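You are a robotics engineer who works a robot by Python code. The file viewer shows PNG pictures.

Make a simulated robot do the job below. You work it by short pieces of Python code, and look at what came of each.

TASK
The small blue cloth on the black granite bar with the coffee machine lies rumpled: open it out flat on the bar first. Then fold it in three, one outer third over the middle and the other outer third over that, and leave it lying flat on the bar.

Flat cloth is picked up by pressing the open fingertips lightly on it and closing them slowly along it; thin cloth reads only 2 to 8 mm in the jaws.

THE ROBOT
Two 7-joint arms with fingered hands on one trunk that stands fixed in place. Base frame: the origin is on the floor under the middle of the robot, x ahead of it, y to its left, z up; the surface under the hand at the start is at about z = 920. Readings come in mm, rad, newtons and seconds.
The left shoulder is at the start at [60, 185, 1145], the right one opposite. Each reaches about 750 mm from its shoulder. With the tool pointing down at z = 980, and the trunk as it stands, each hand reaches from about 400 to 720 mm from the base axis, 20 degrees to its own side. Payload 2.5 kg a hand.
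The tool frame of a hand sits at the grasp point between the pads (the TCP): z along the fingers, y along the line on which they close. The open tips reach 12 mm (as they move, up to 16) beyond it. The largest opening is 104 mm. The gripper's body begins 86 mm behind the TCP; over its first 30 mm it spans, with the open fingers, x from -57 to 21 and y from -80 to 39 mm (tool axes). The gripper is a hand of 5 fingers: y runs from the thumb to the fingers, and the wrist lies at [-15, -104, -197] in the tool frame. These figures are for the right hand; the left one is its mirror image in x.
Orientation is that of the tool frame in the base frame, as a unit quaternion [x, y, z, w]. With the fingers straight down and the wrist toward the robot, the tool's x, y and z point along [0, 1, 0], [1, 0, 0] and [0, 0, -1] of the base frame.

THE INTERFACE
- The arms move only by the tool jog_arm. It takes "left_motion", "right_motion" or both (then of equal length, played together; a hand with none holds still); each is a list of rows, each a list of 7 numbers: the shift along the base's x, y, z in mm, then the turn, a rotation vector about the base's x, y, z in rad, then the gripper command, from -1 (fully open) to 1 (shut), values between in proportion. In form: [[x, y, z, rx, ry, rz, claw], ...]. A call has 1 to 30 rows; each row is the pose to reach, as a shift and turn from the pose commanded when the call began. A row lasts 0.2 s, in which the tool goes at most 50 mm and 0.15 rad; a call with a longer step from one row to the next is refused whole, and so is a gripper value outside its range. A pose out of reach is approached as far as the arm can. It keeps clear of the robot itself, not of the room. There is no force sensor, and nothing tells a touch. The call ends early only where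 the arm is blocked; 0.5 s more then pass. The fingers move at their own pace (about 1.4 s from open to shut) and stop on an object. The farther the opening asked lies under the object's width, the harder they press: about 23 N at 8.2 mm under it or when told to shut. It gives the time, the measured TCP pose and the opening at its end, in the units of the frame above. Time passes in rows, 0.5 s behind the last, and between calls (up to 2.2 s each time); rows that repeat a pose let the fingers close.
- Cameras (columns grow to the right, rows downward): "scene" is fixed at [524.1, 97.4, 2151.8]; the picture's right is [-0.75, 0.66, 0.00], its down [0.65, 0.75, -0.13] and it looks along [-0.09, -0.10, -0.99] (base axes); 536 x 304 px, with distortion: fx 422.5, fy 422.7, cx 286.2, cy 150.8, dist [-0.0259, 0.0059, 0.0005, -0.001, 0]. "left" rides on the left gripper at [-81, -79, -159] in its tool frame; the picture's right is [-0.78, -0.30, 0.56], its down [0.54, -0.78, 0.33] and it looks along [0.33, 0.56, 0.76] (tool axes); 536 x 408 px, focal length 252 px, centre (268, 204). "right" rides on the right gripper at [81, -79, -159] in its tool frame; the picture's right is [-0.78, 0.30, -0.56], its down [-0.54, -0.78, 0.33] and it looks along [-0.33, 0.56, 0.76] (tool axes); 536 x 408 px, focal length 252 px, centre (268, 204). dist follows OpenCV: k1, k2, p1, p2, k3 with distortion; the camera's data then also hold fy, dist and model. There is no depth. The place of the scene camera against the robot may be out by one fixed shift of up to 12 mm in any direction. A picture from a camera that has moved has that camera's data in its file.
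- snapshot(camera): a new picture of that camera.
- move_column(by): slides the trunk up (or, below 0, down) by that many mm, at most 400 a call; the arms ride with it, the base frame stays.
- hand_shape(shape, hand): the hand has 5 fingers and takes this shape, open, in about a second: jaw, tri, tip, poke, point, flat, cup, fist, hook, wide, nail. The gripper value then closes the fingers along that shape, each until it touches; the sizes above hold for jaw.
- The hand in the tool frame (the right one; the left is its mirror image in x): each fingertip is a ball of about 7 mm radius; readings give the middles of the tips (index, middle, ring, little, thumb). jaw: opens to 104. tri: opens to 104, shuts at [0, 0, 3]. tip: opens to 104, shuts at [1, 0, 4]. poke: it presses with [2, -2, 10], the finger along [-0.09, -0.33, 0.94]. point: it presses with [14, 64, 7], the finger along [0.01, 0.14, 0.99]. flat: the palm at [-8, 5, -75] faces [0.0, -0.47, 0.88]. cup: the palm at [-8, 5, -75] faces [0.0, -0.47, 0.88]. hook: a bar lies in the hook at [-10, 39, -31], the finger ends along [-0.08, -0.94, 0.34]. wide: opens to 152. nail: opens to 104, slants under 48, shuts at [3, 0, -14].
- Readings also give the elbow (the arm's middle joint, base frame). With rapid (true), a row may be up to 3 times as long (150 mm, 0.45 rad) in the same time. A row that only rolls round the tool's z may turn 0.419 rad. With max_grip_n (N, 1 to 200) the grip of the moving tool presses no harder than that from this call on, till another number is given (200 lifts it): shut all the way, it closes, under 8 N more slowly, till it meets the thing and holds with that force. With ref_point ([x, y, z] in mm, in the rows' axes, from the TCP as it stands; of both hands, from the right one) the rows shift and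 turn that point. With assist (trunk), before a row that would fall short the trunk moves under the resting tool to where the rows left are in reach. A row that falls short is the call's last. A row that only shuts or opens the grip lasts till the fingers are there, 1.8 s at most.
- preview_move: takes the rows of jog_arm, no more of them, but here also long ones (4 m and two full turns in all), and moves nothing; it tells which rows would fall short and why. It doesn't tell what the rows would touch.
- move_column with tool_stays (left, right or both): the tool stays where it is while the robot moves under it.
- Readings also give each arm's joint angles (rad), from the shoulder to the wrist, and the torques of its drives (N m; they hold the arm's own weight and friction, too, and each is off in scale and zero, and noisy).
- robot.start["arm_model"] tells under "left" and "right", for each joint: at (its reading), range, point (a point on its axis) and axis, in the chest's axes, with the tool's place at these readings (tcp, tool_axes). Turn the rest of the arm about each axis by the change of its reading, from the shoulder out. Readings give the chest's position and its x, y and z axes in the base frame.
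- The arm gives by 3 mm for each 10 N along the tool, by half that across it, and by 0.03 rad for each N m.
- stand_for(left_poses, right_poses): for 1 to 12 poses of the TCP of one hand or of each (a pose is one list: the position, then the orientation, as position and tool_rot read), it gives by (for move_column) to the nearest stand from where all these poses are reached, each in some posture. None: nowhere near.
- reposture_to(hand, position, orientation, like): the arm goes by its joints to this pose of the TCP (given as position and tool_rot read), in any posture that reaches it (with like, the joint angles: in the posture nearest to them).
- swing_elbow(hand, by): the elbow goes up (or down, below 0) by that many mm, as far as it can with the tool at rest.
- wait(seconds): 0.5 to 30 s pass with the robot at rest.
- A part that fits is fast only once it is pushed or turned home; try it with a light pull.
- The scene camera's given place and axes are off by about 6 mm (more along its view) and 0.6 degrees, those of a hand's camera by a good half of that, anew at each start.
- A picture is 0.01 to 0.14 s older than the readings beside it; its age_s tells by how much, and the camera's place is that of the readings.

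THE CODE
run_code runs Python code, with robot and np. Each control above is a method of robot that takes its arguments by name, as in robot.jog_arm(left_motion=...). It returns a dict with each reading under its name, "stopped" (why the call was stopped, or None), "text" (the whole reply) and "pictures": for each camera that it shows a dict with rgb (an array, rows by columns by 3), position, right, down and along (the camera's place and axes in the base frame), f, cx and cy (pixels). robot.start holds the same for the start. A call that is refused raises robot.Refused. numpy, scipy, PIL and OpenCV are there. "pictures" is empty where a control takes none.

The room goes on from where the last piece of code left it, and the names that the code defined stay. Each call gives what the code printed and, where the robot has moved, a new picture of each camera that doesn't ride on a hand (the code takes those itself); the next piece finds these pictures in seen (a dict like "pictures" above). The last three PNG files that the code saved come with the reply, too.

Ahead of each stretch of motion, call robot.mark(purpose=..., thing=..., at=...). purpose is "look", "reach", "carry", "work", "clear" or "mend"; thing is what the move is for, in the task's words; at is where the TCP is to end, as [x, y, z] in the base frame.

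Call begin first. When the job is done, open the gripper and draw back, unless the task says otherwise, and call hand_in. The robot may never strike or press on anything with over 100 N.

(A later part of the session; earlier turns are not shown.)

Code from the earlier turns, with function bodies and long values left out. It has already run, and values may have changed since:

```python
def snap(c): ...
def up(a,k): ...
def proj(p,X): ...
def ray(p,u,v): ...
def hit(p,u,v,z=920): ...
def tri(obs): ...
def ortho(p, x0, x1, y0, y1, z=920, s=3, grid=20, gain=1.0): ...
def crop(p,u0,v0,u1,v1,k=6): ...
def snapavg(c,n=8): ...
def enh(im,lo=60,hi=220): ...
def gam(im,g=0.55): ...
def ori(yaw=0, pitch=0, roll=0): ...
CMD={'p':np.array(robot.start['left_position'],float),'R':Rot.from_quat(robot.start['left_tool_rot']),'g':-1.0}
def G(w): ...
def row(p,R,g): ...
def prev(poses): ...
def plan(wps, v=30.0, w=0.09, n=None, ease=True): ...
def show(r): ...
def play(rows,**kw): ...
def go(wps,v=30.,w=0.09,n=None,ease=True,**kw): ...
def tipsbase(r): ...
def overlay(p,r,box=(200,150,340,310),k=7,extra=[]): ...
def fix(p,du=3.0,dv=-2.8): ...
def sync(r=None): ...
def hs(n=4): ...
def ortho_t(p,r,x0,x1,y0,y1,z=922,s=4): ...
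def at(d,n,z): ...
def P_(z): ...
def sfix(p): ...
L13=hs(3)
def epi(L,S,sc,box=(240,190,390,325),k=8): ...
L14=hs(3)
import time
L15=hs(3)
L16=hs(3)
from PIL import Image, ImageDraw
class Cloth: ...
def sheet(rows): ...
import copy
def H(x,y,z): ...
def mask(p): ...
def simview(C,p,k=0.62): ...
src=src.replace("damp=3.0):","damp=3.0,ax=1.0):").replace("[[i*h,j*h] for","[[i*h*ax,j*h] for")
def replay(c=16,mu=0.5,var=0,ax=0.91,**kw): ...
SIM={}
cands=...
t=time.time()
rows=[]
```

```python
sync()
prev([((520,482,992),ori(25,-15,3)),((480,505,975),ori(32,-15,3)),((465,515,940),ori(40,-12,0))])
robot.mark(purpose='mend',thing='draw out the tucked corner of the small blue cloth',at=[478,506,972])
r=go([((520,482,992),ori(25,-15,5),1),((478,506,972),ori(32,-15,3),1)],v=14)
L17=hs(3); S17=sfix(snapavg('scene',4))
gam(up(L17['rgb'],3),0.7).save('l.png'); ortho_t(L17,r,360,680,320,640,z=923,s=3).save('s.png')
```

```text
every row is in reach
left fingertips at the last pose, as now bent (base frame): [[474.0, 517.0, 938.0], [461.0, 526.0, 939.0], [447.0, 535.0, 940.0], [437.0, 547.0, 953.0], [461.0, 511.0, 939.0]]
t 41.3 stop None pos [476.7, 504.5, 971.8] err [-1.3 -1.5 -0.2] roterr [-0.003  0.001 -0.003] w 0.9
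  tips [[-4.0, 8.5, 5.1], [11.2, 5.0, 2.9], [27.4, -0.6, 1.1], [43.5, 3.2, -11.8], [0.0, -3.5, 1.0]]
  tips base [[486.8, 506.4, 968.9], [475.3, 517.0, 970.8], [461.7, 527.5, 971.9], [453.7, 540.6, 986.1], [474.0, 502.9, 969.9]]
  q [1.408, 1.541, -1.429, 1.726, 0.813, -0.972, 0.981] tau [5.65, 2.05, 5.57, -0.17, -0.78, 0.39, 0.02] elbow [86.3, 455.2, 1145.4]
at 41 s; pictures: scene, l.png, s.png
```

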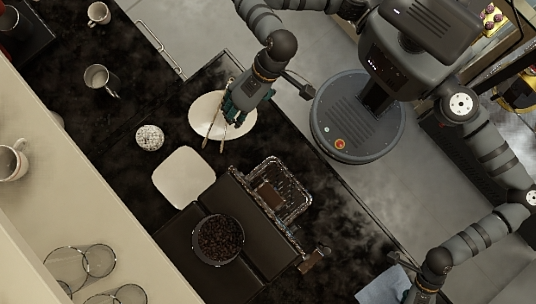

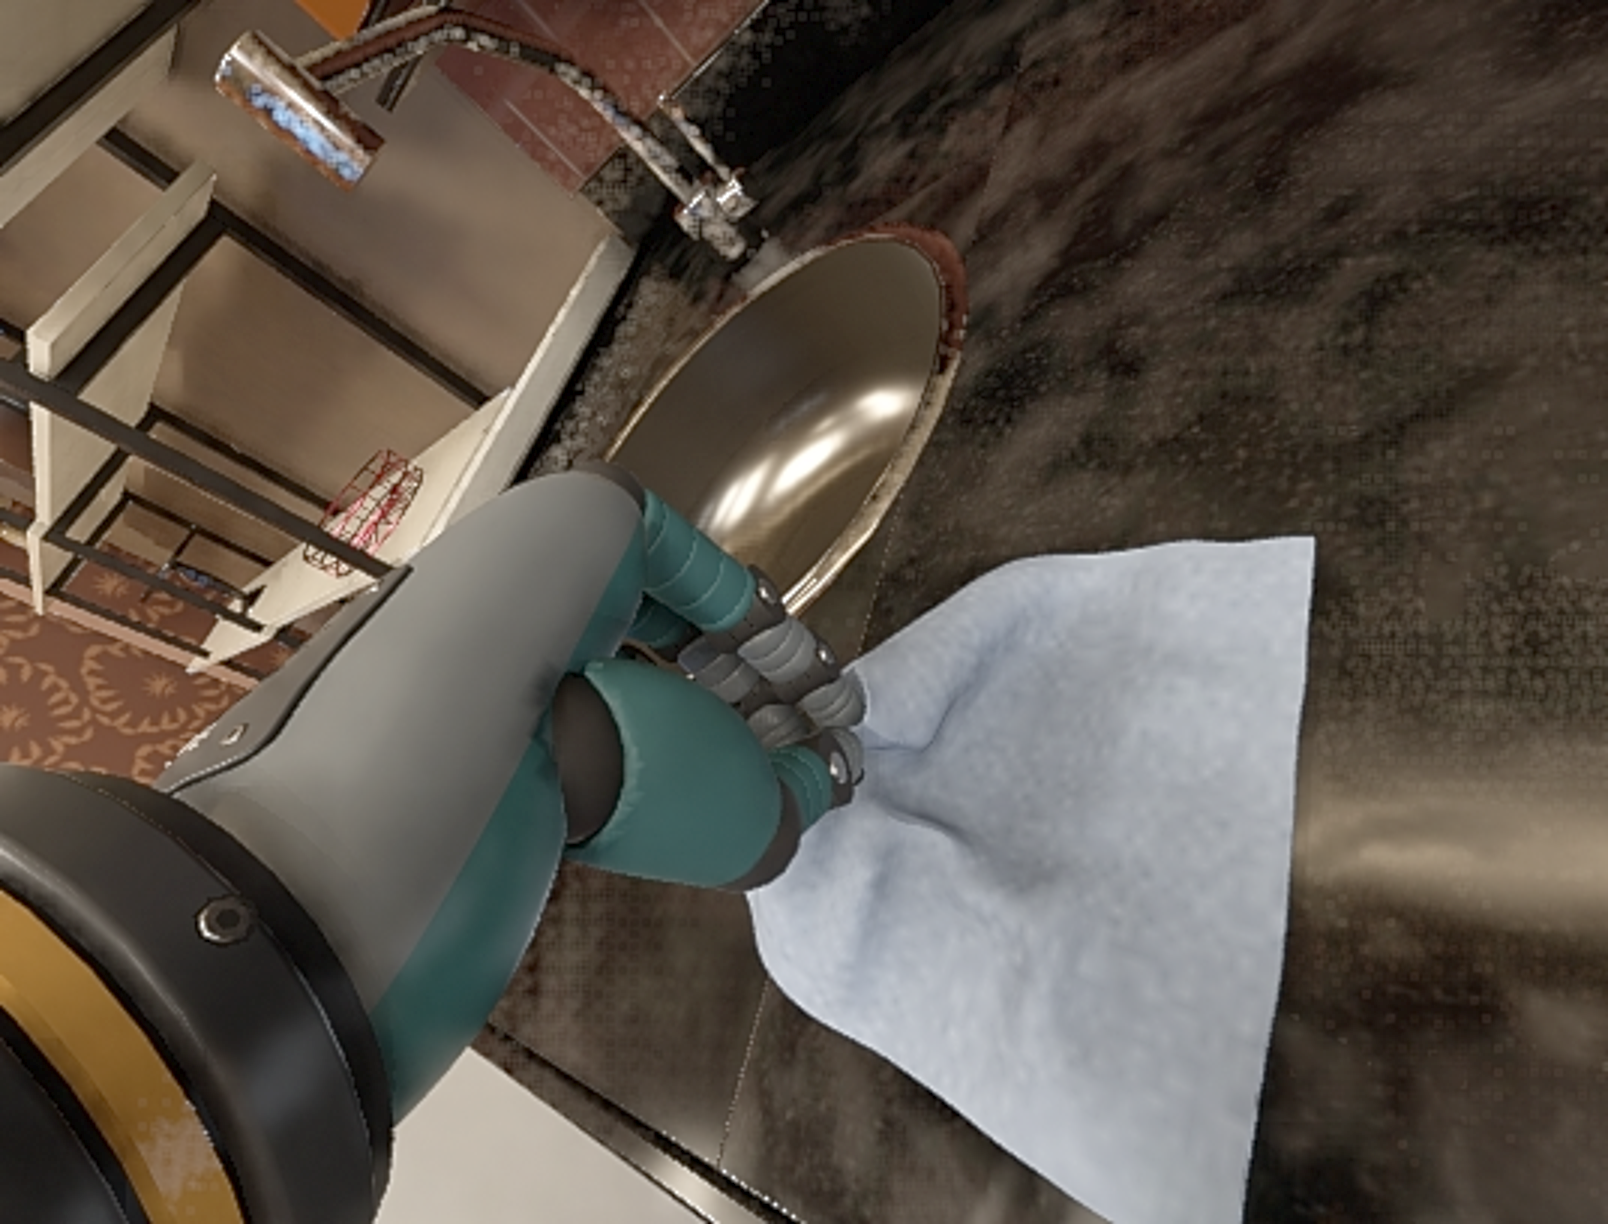

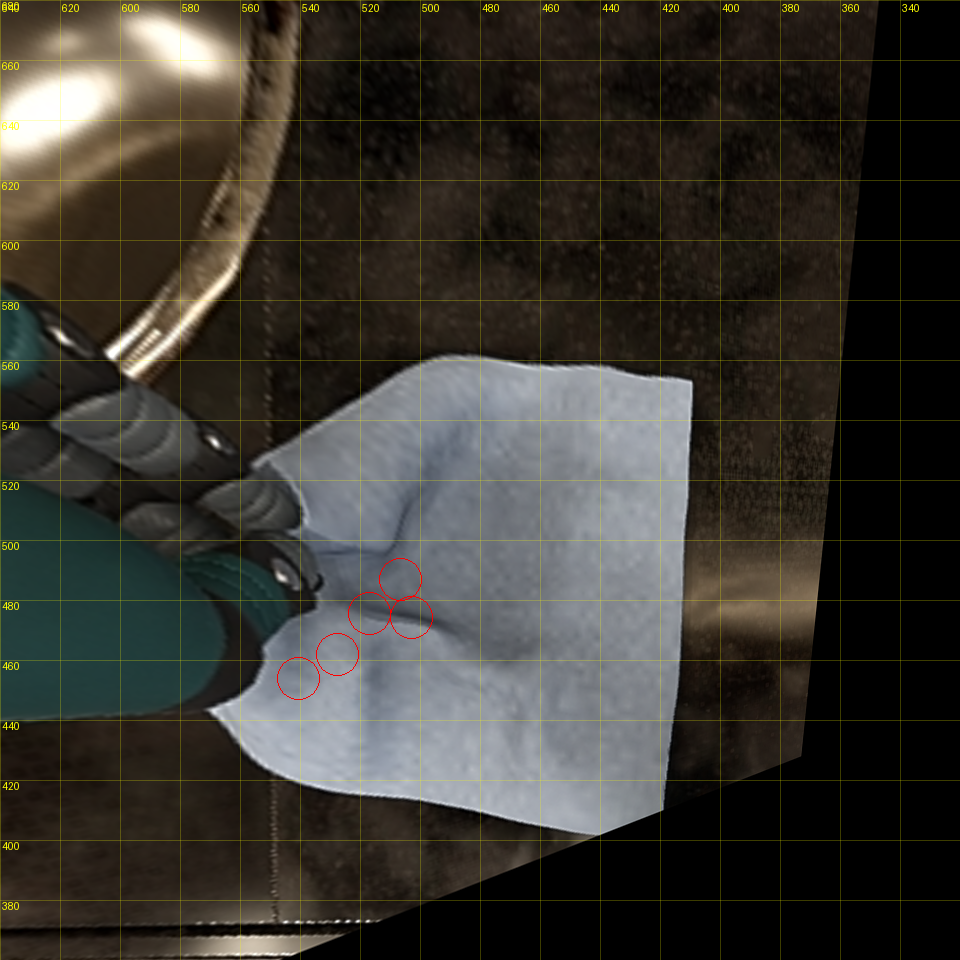

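```python
sync()
r=go([((464,516,941),ori(38,-12,0),1)],v=10)
L18=hs(3); S18=sfix(snapavg('scene',4))
gam(up(L18['rgb'],3),0.7).save('l.png'); ortho_t(L18,r,360,680,320,640,z=923,s=3).save('s.png')
```

```text
t 43.0 stop None pos [464.2, 516.9, 941.3] err [0.2 0.9 0.3] roterr [-0.003  0.003 -0.003] w 0.9
  tips [[-4.0, 8.5, 5.1], [11.2, 5.0, 2.9], [27.4, -0.6, 1.1], [43.5, 3.2, -11.8], [0.0, -3.5, 1.0]]
  tips base [[474.0, 519.5, 938.0], [461.7, 529.1, 939.5], [447.1, 538.3, 940.1], [438.1, 551.7, 953.5], [461.7, 514.9, 939.6]]
  q [1.353, 1.55, -1.461, 1.689, 0.815, -0.937, 1.091] tau [5.89, 1.59, 5.63, -0.23, -0.62, 0.39, -0.03] elbow [84.7, 453.7, 1144.3]
at 43 s; pictures: scene, l.png, s.png
```

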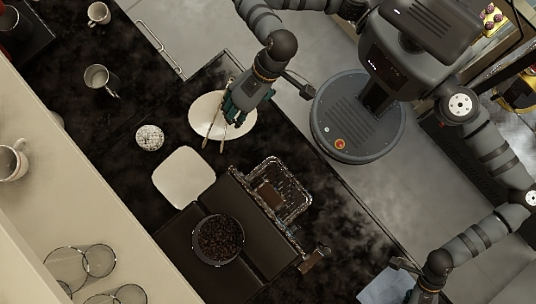

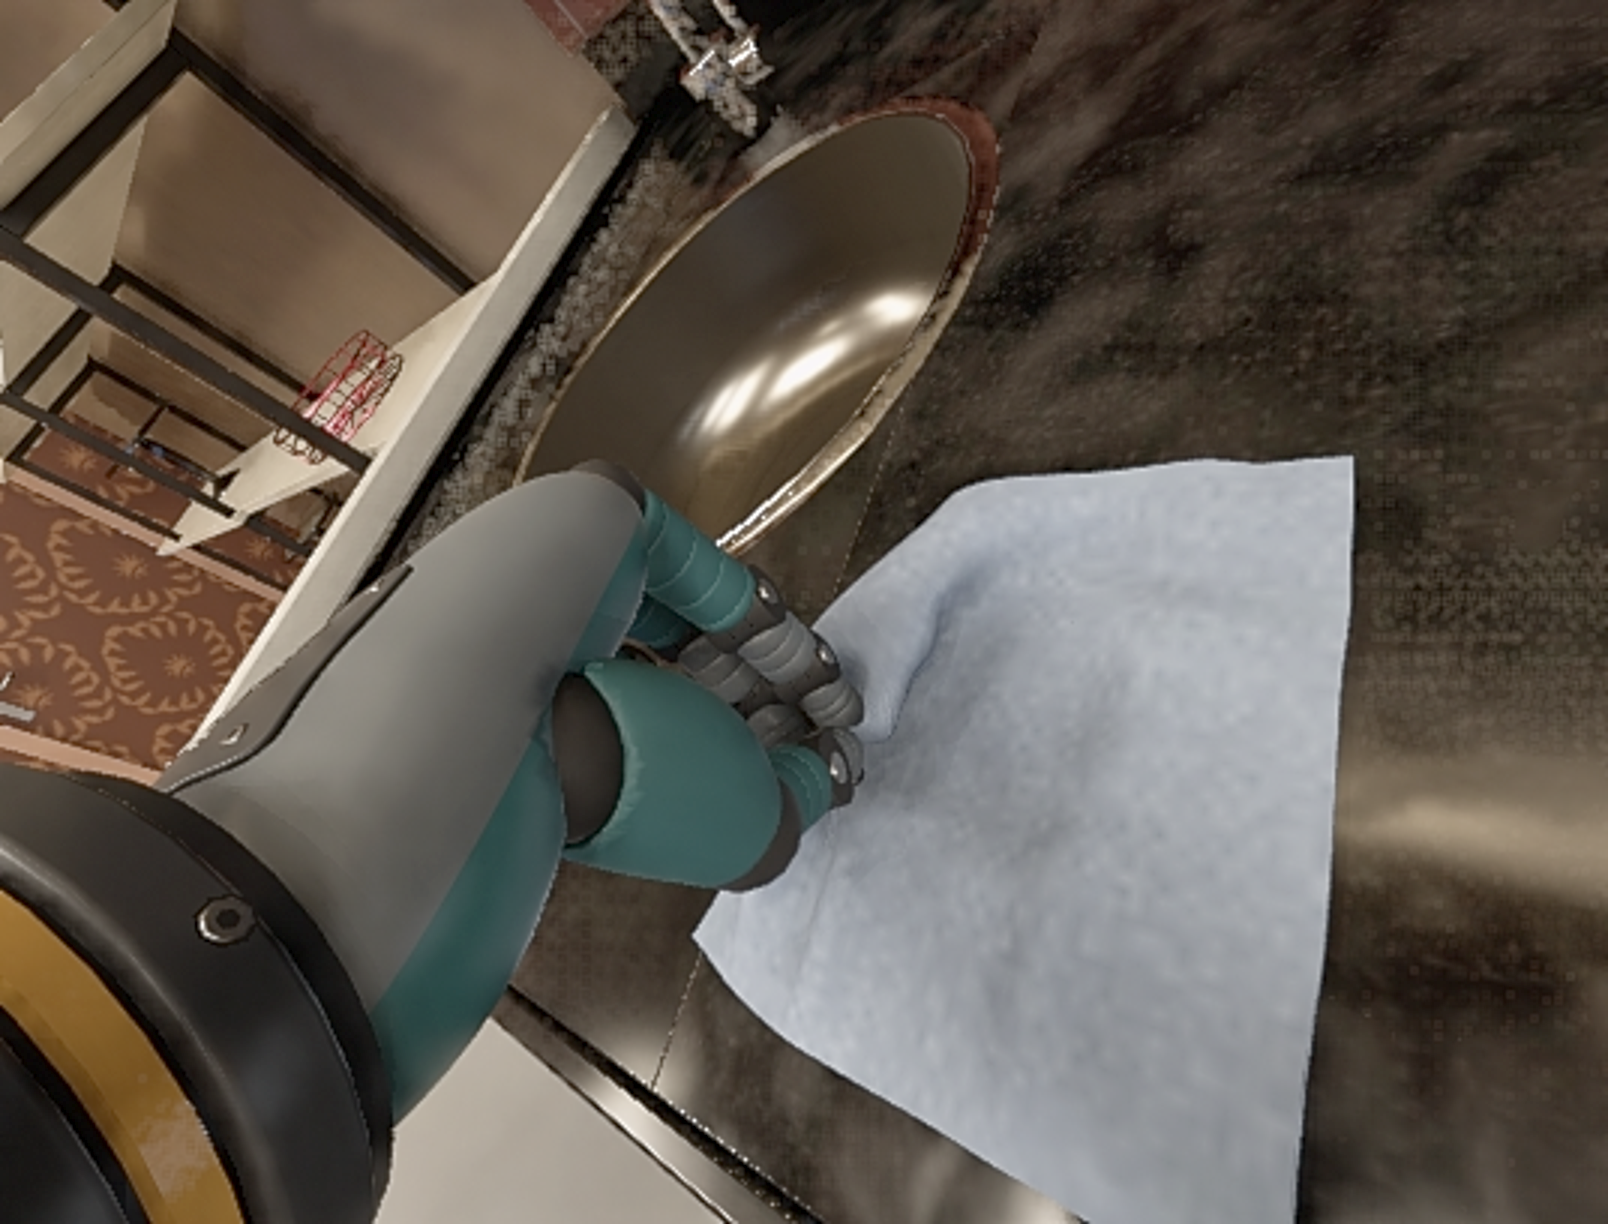

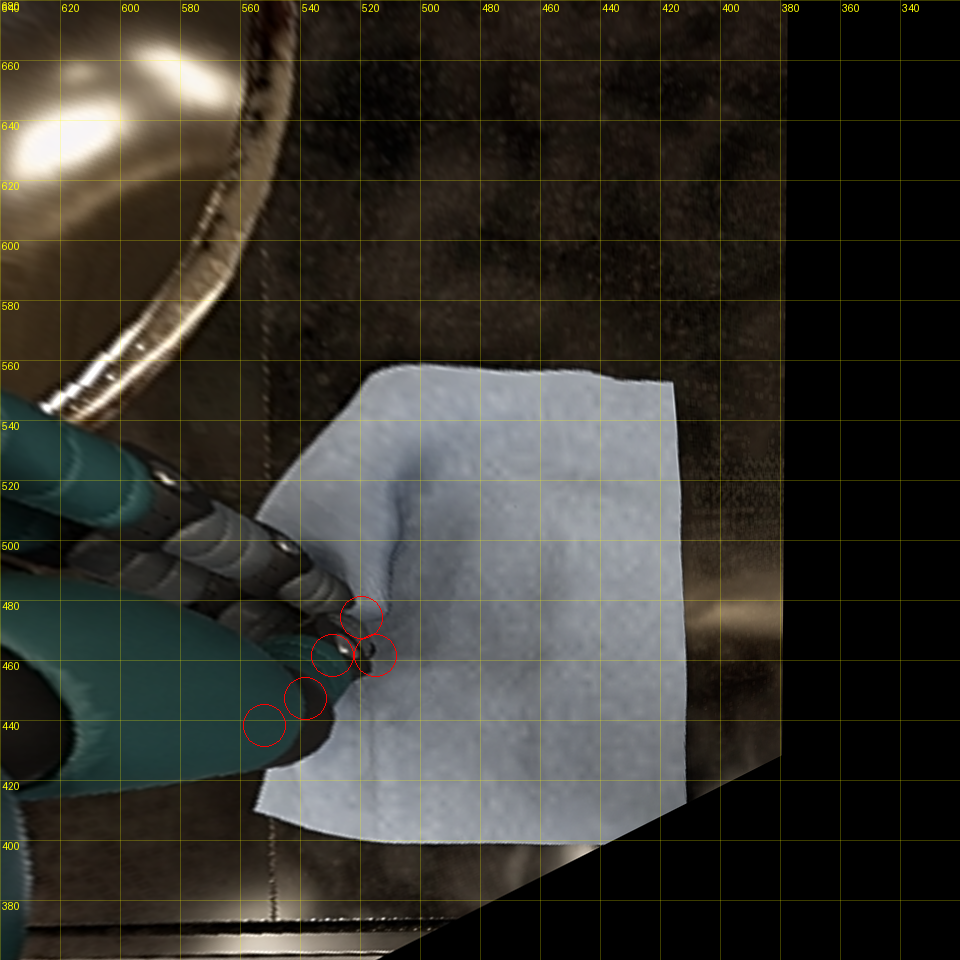

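```python
sync(); p=CMD['p'].copy()
robot.mark(purpose='clear',thing='small blue cloth',at=[480,505,1010])
r=play([row(p,ori(38,-12,0),G(20)),row(p+[0,0,2],ori(38,-12,0),G(40)),row(p+[0,0,14],ori(36,-10,0),G(44)),row(p+[5,-3,36],ori(30,-7,0),G(44)),row(p+[12,-8,58],ori(24,-3,0),G(44)),row(p+[16,-12,69],ori(20,0,0),G(44))])
L19=hs(3); S19=sfix(snapavg('scene',4))
gam(up(L19['rgb'],3),0.7).save('l.png'); ortho_t(L19,r,360,620,360,620,z=922,s=4).save('s.png')
```

```text
t 45.3 stop None pos [481.1, 504.5, 1011.7] err [ 0.9 -0.4  1.4] roterr [-0.004 -0.002  0.004] w 44.0
  tips [[-5.4, 29.1, 4.3], [10.9, 28.8, 4.0], [27.0, 30.4, 0.6], [42.8, 31.4, -12.7], [0.1, -29.7, 3.2]]
  tips base [[510.3, 509.5, 1007.4], [504.4, 524.7, 1007.7], [500.3, 540.3, 1011.0], [495.8, 555.6, 1024.2], [453.2, 494.3, 1008.5]]
  q [1.625, 1.389, -1.382, 1.333, 1.34, -1.183, 0.307] tau [6.34, 0.02, 5.3, 0.35, -0.26, 0.84, 0.0] elbow [128.0, 447.9, 1156.0]
at 45 s; pictures: scene, l.png, s.png
```

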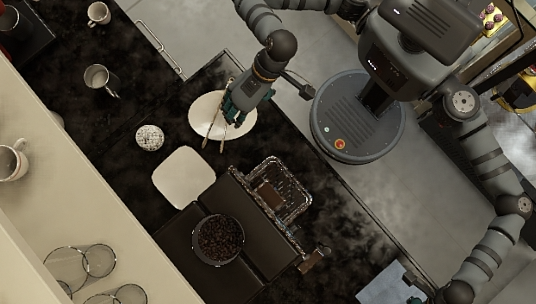

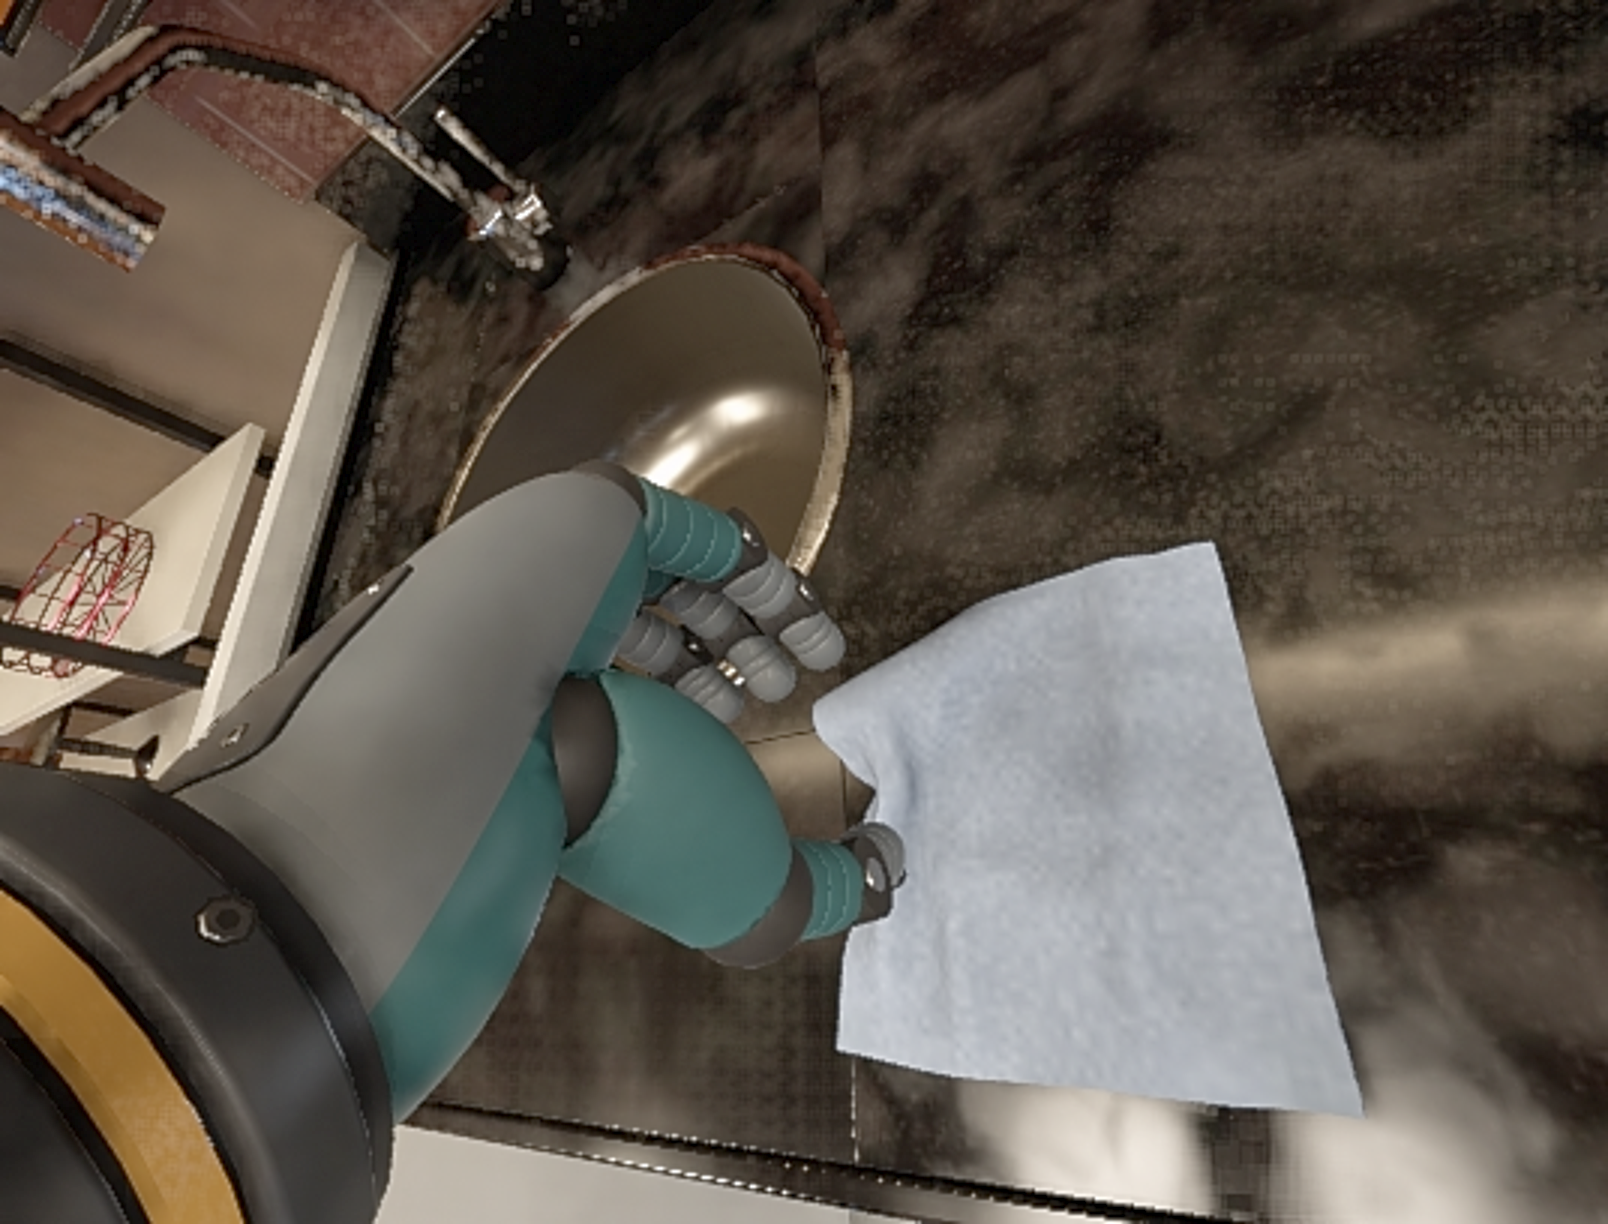

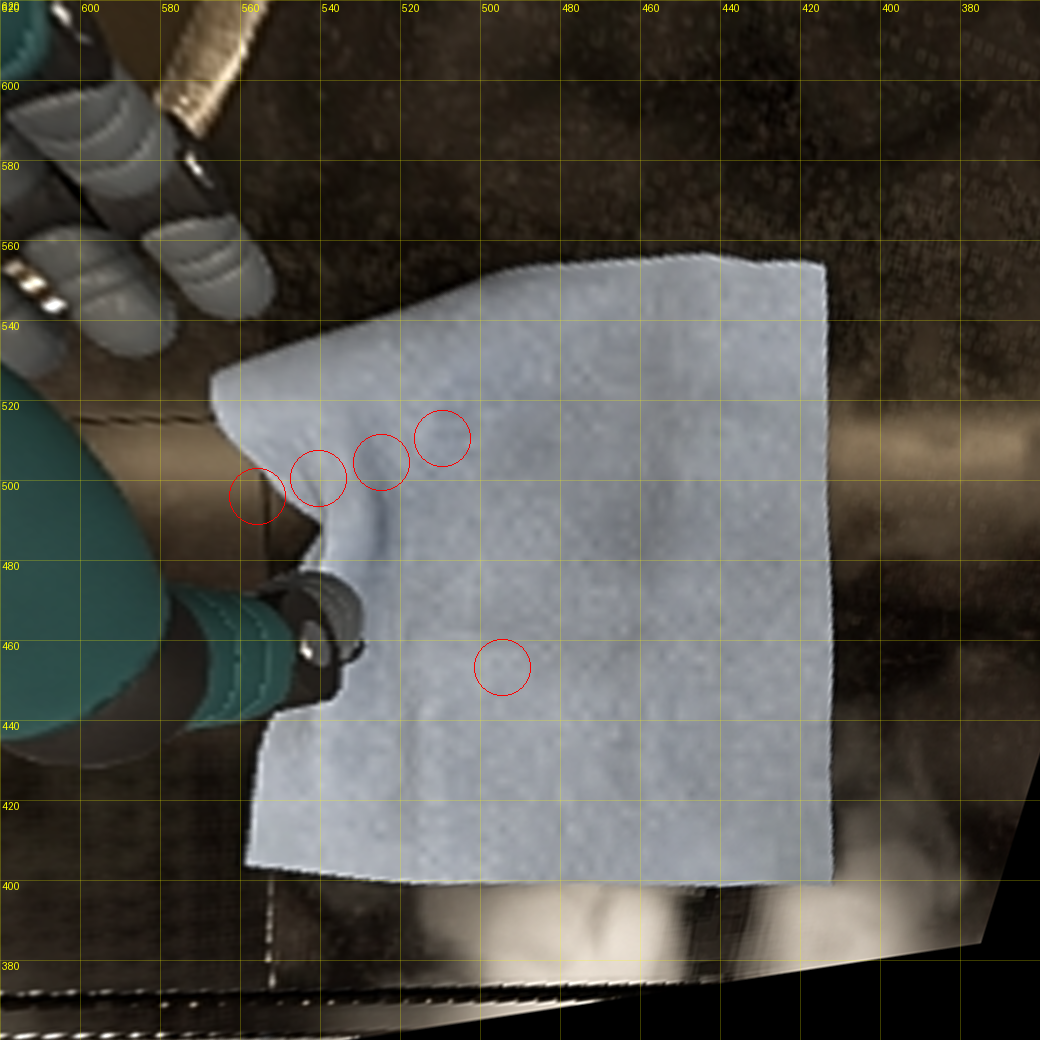

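```python
L19=hs(8)
enh(crop(L19,255,185,365,330,8),40,220).save('l.png')
enh(crop(L18,255,140,375,265,8),40,220).save('r.png')
gam(crop(S19,340,245,430,304,12)).save('s.png')
```

```text
at 45 s; pictures: l.png, r.png, s.png
```

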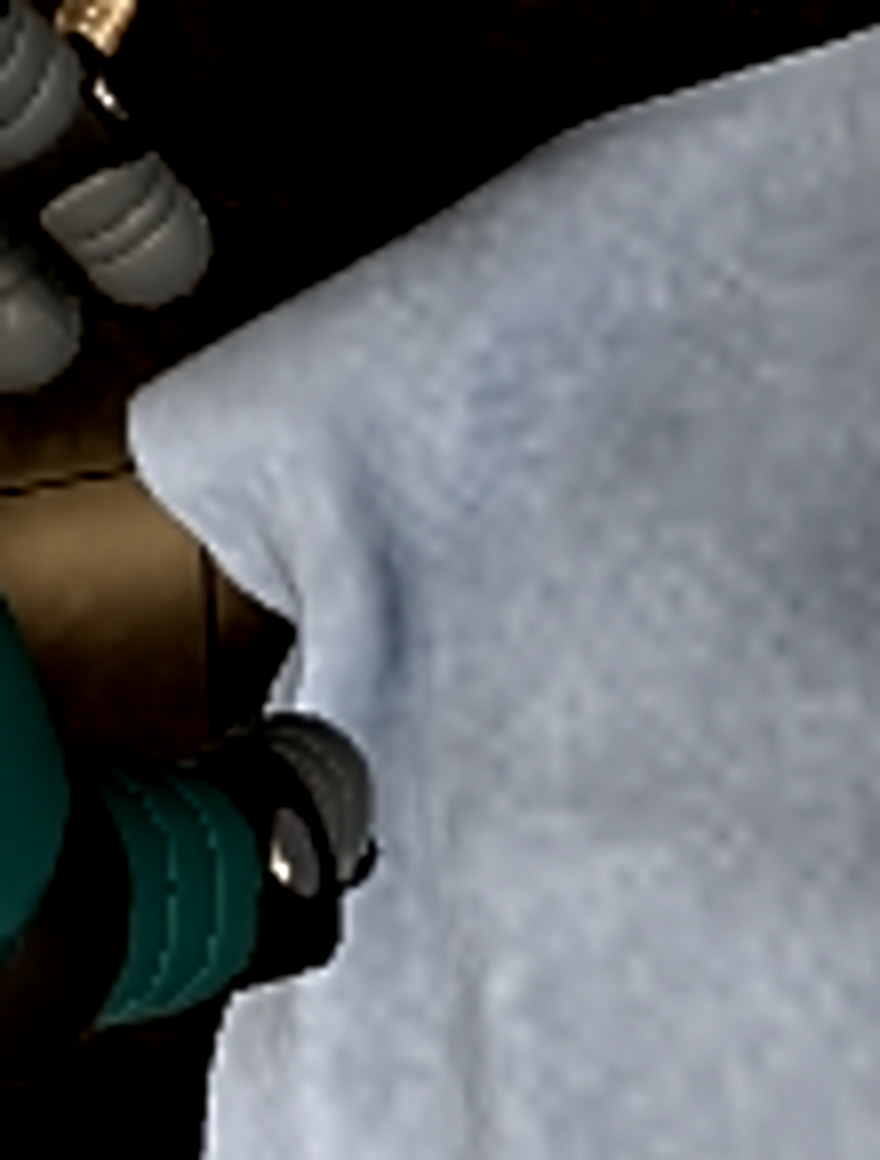

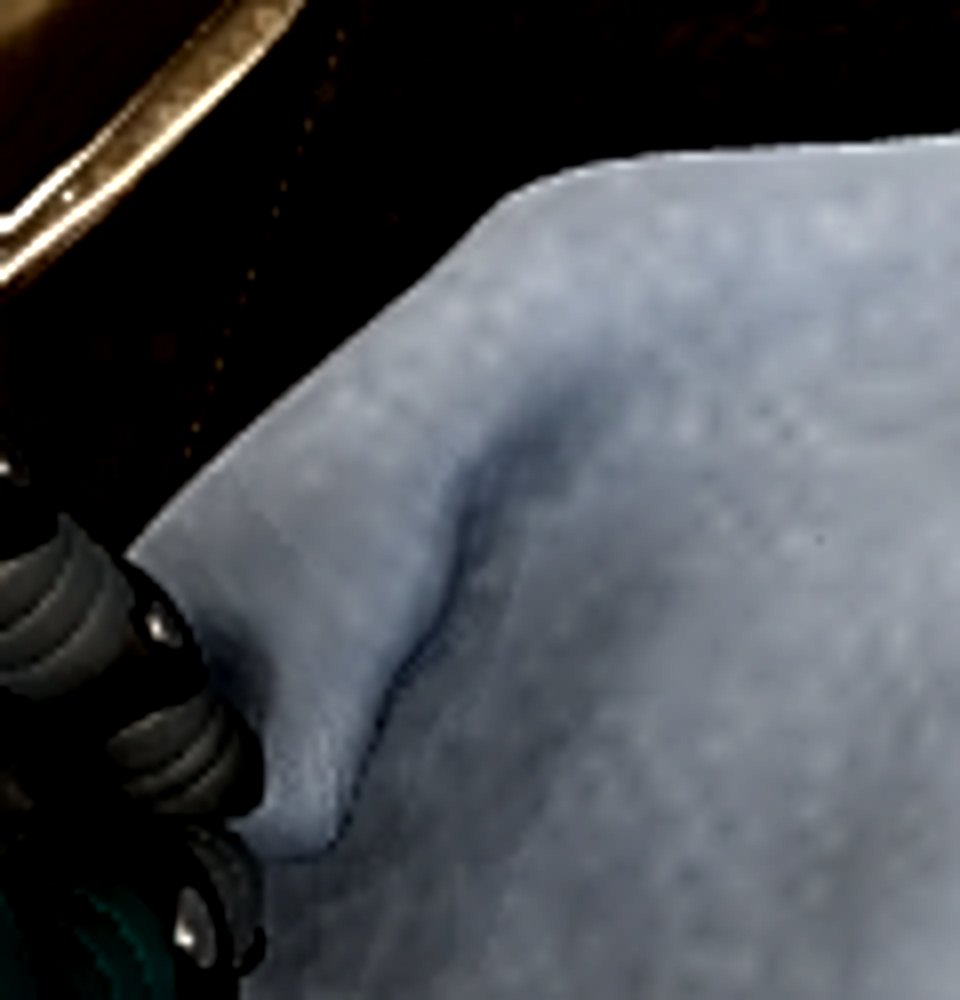

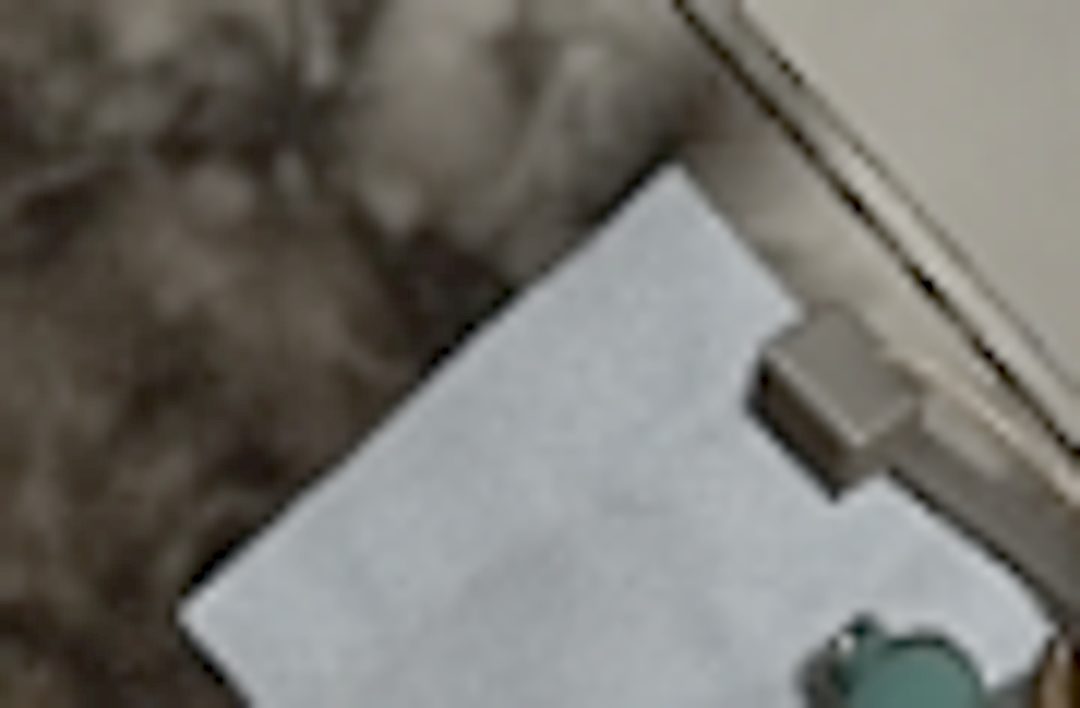

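```python
sync()
robot.mark(purpose='reach',thing='right side of the small blue cloth',at=[467,432,930])
Rg=ori(0,0,0.5)
r=go([((470,445,960),ori(4,0,0.5),G(12)),((467,433,940),Rg,G(10)),((467,432,929),Rg,G(10))],v=22)
robot.mark(purpose='work',thing='draw the small blue cloth out flat',at=[462,395,930])
r=go([((464,395,929),Rg,G(10))],v=14)
L20=hs(3); S20=sfix(snapavg('scene',4))
gam(up(L20['rgb'],2),0.7).save('l.png'); gam(ortho(S20,350,640,270,560,s=3),0.7).save('s.png')
```

```text
t 47.2 stop None pos [465.5, 430.5, 931.9] err [-1.5 -1.5  2.9] roterr [ 0.001 -0.004 -0.   ] w 11.5
  tips [[-6.0, 9.6, 2.9], [10.5, 12.0, 3.7], [27.7, 9.7, 0.1], [42.8, 13.5, -12.2], [-0.1, -9.2, 2.5]]
  tips base [[475.1, 424.5, 929.0], [477.5, 441.0, 928.4], [475.2, 458.2, 932.1], [478.9, 473.2, 944.6], [456.3, 430.4, 929.4]]
  q [1.415, 1.489, -1.459, 1.604, 1.452, -0.88, 0.154] tau [3.58, 0.84, 3.58, -0.4, 0.12, 0.12, -0.1] elbow [102.0, 452.0, 1141.3]
t 48.7 stop None pos [465.2, 395.4, 932.9] err [1.2 0.4 3.9] roterr [ 0.001 -0.004  0.003] w 7.1
  tips [[-6.5, 8.5, 2.7], [11.1, 10.7, 3.9], [27.2, 4.6, 0.9], [42.0, 7.2, -11.7], [1.3, -10.0, 2.2]]
  tips base [[473.7, 389.0, 930.2], [475.9, 406.6, 929.2], [469.7, 422.6, 932.3], [472.2, 437.3, 945.0], [455.2, 396.7, 930.7]]
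  q [1.408, 1.478, -1.45, 1.733, 1.34, -0.908, 0.33] tau [3.67, 0.0, 3.74, 0.4, 0.13, 0.1, -0.01] elbow [102.7, 453.1, 1142.2]
at 49 s; pictures: scene, l.png, s.png
```

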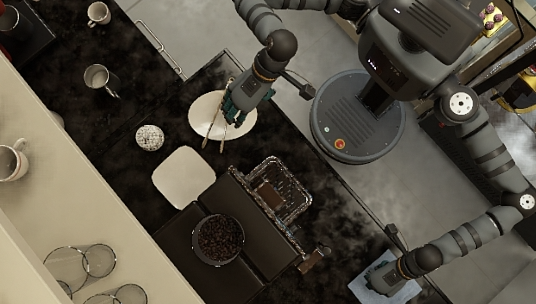

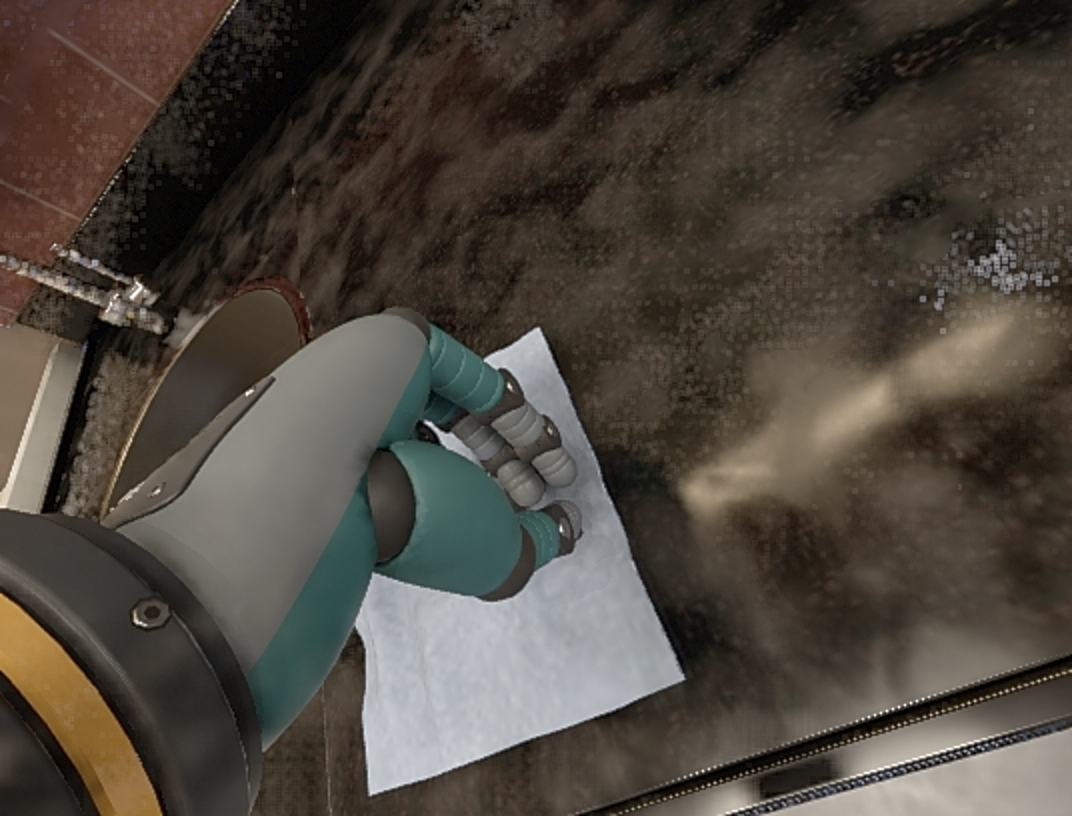

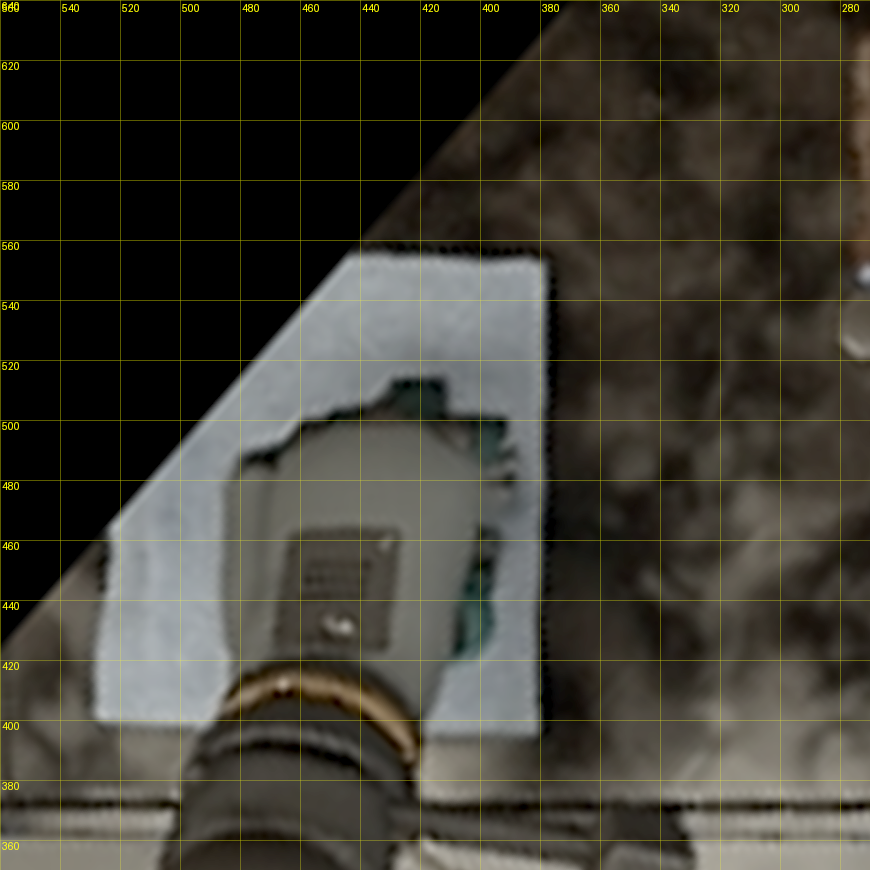

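```python
robot.mark(purpose='work',thing='draw the small blue cloth out flat',at=[466,315,930])
r=go([((466,315,929),Rg,G(10))],v=20)
L21=hs(3); S21=sfix(snapavg('scene',6))
gam(up(L21['rgb'],2),0.7).save('l.png'); ortho(S21,350,640,230,520,s=3.5).save('s.png')
```

```text
t 50.1 stop None pos [466.0, 316.1, 931.8] err [0.  1.1 2.8] roterr [ 0.001 -0.004 -0.   ] w 6.9
  tips [[-6.5, 8.5, 2.7], [11.1, 10.7, 3.9], [27.2, 4.6, 0.9], [42.0, 7.2, -11.7], [0.4, -9.2, 2.8]]
  tips base [[474.5, 309.6, 929.1], [476.7, 327.2, 928.1], [470.6, 343.3, 931.2], [473.1, 358.0, 943.9], [456.8, 316.5, 929.0]]
  q [1.393, 1.377, -1.428, 1.941, 1.129, -1.021, 0.677] tau [4.28, 0.84, 3.44, 0.74, 0.02, 0.28, -0.01] elbow [132.1, 447.9, 1134.1]
at 50 s; pictures: scene, l.png, s.png
```

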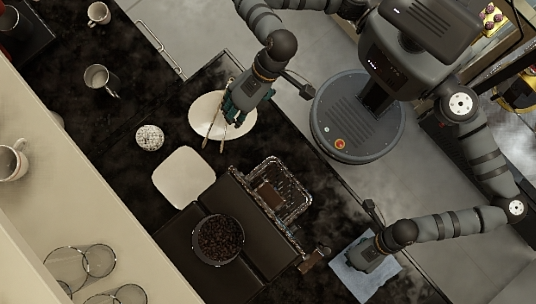

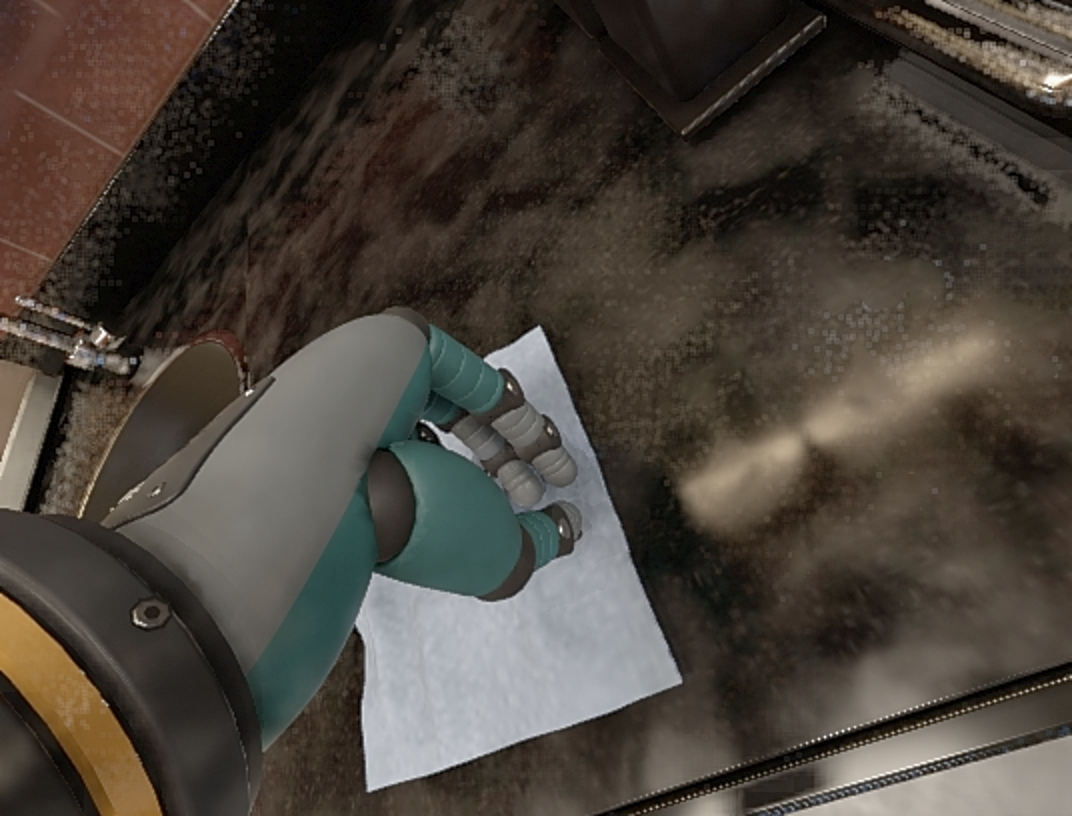

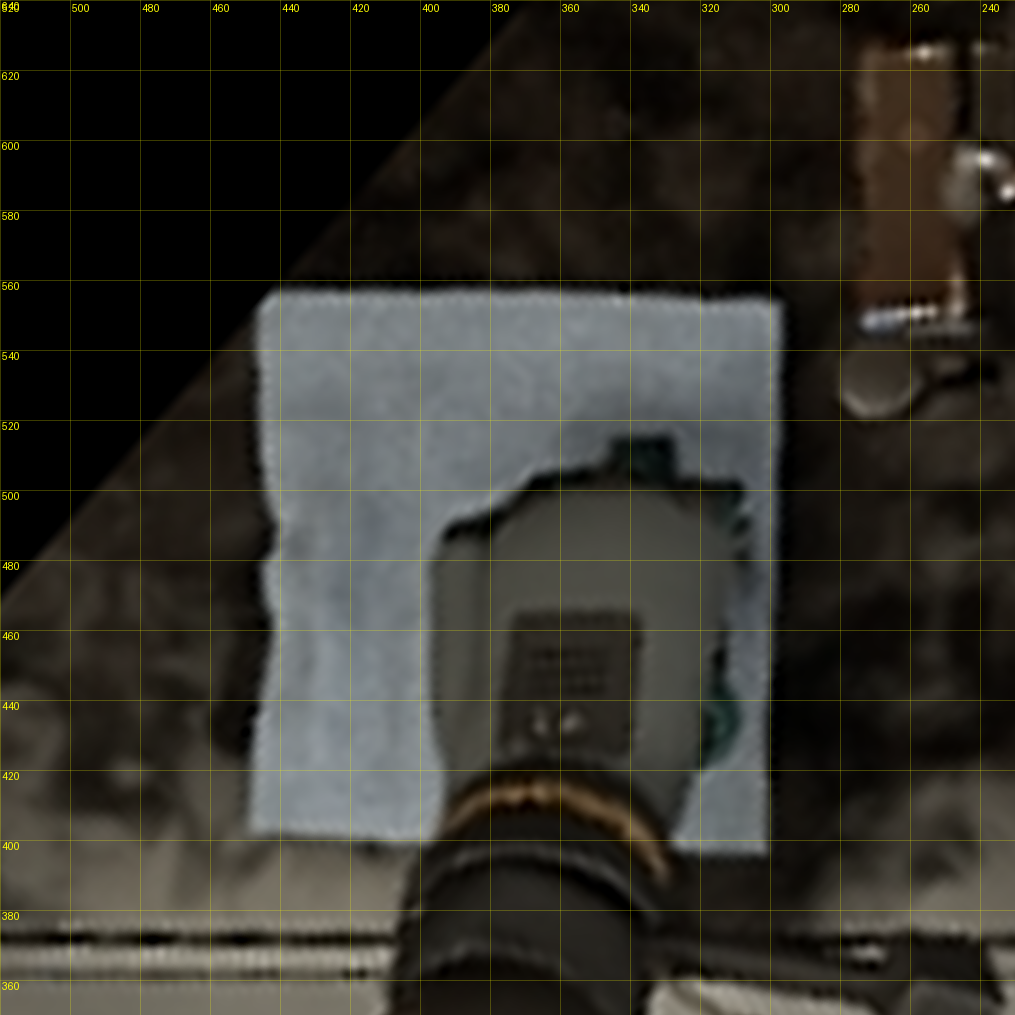

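```python
PROF={'ridge':[(12,3,4),(11,1,-8),(10,-2,3)],                 # (row from far edge, tool y, tool z)
      'ridge3':[(12,3,8),(11,1.5,-4),(10,-1.5,-4),(9,-4,8)],
      'acc':[(12,2,-4),(11,1,8),(10,-1,-4),(9,-3,8)],
      'single':[(12,0,-3),(11,0,9)]}
def flat(c=19,mu=.6,muc=.5,shear=.3):
    C=Cloth(c=c,mu=mu,muc=muc,shear=shear,L=150,ax=158/150); C.x+=[398,298,0]; return C
def grabfar(C,prof):
    N=C.N;pins=[];loc=[]
    for j,tx in ((6,0.),(7,12.5)):
        for i,ty,tz in PROF[prof]: pins.append(i*N+j);loc.append((tx,ty,tz))
    i0,ty,_=PROF[prof][-1]; xp=C.x[i0*N+6,0]-ty+(4 if prof=='single' else 0)
    C.grab(pins,loc,H(xp,373,932 if prof!='single' else 936),ori(0)); return xp
def foldtest(C,prof,wps,title='',rel=.6):
    xp=grabfar(C,prof); o=[]
    for k,(x,z,pt) in enumerate(wps):
        C.path([(H(x,373,z),ori(0,pt))],70)
        if k>=len(wps)-3: o.append(C.draw(490,373,k=1.0,size=190,title=title))
    C.rest(.2); C.pins=None; C.rest(rel); o.append(C.draw(490,373,k=1.0,size=190,title='released')); return o
t=time.time(); rows=[]
for c in (16,21):
  for prof in ('ridge','ridge3'):
    o=[]
    o+=foldtest(flat(c),prof,[(522,950,0),(505,960,-10),(490,955,-20),(482,944,-30)],f'c{c} {prof} direct')
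    o+=foldtest(flat(c),prof,[(520,955,0),(490,970,-10),(450,958,-20),(440,948,-30),(478,942,-30)],f'over')
    rows.append(o)
sheet(rows).save('s.png'); print(time.time()-t)
```

```text
22.921268224716187
at 50 s; pictures: s.png
```

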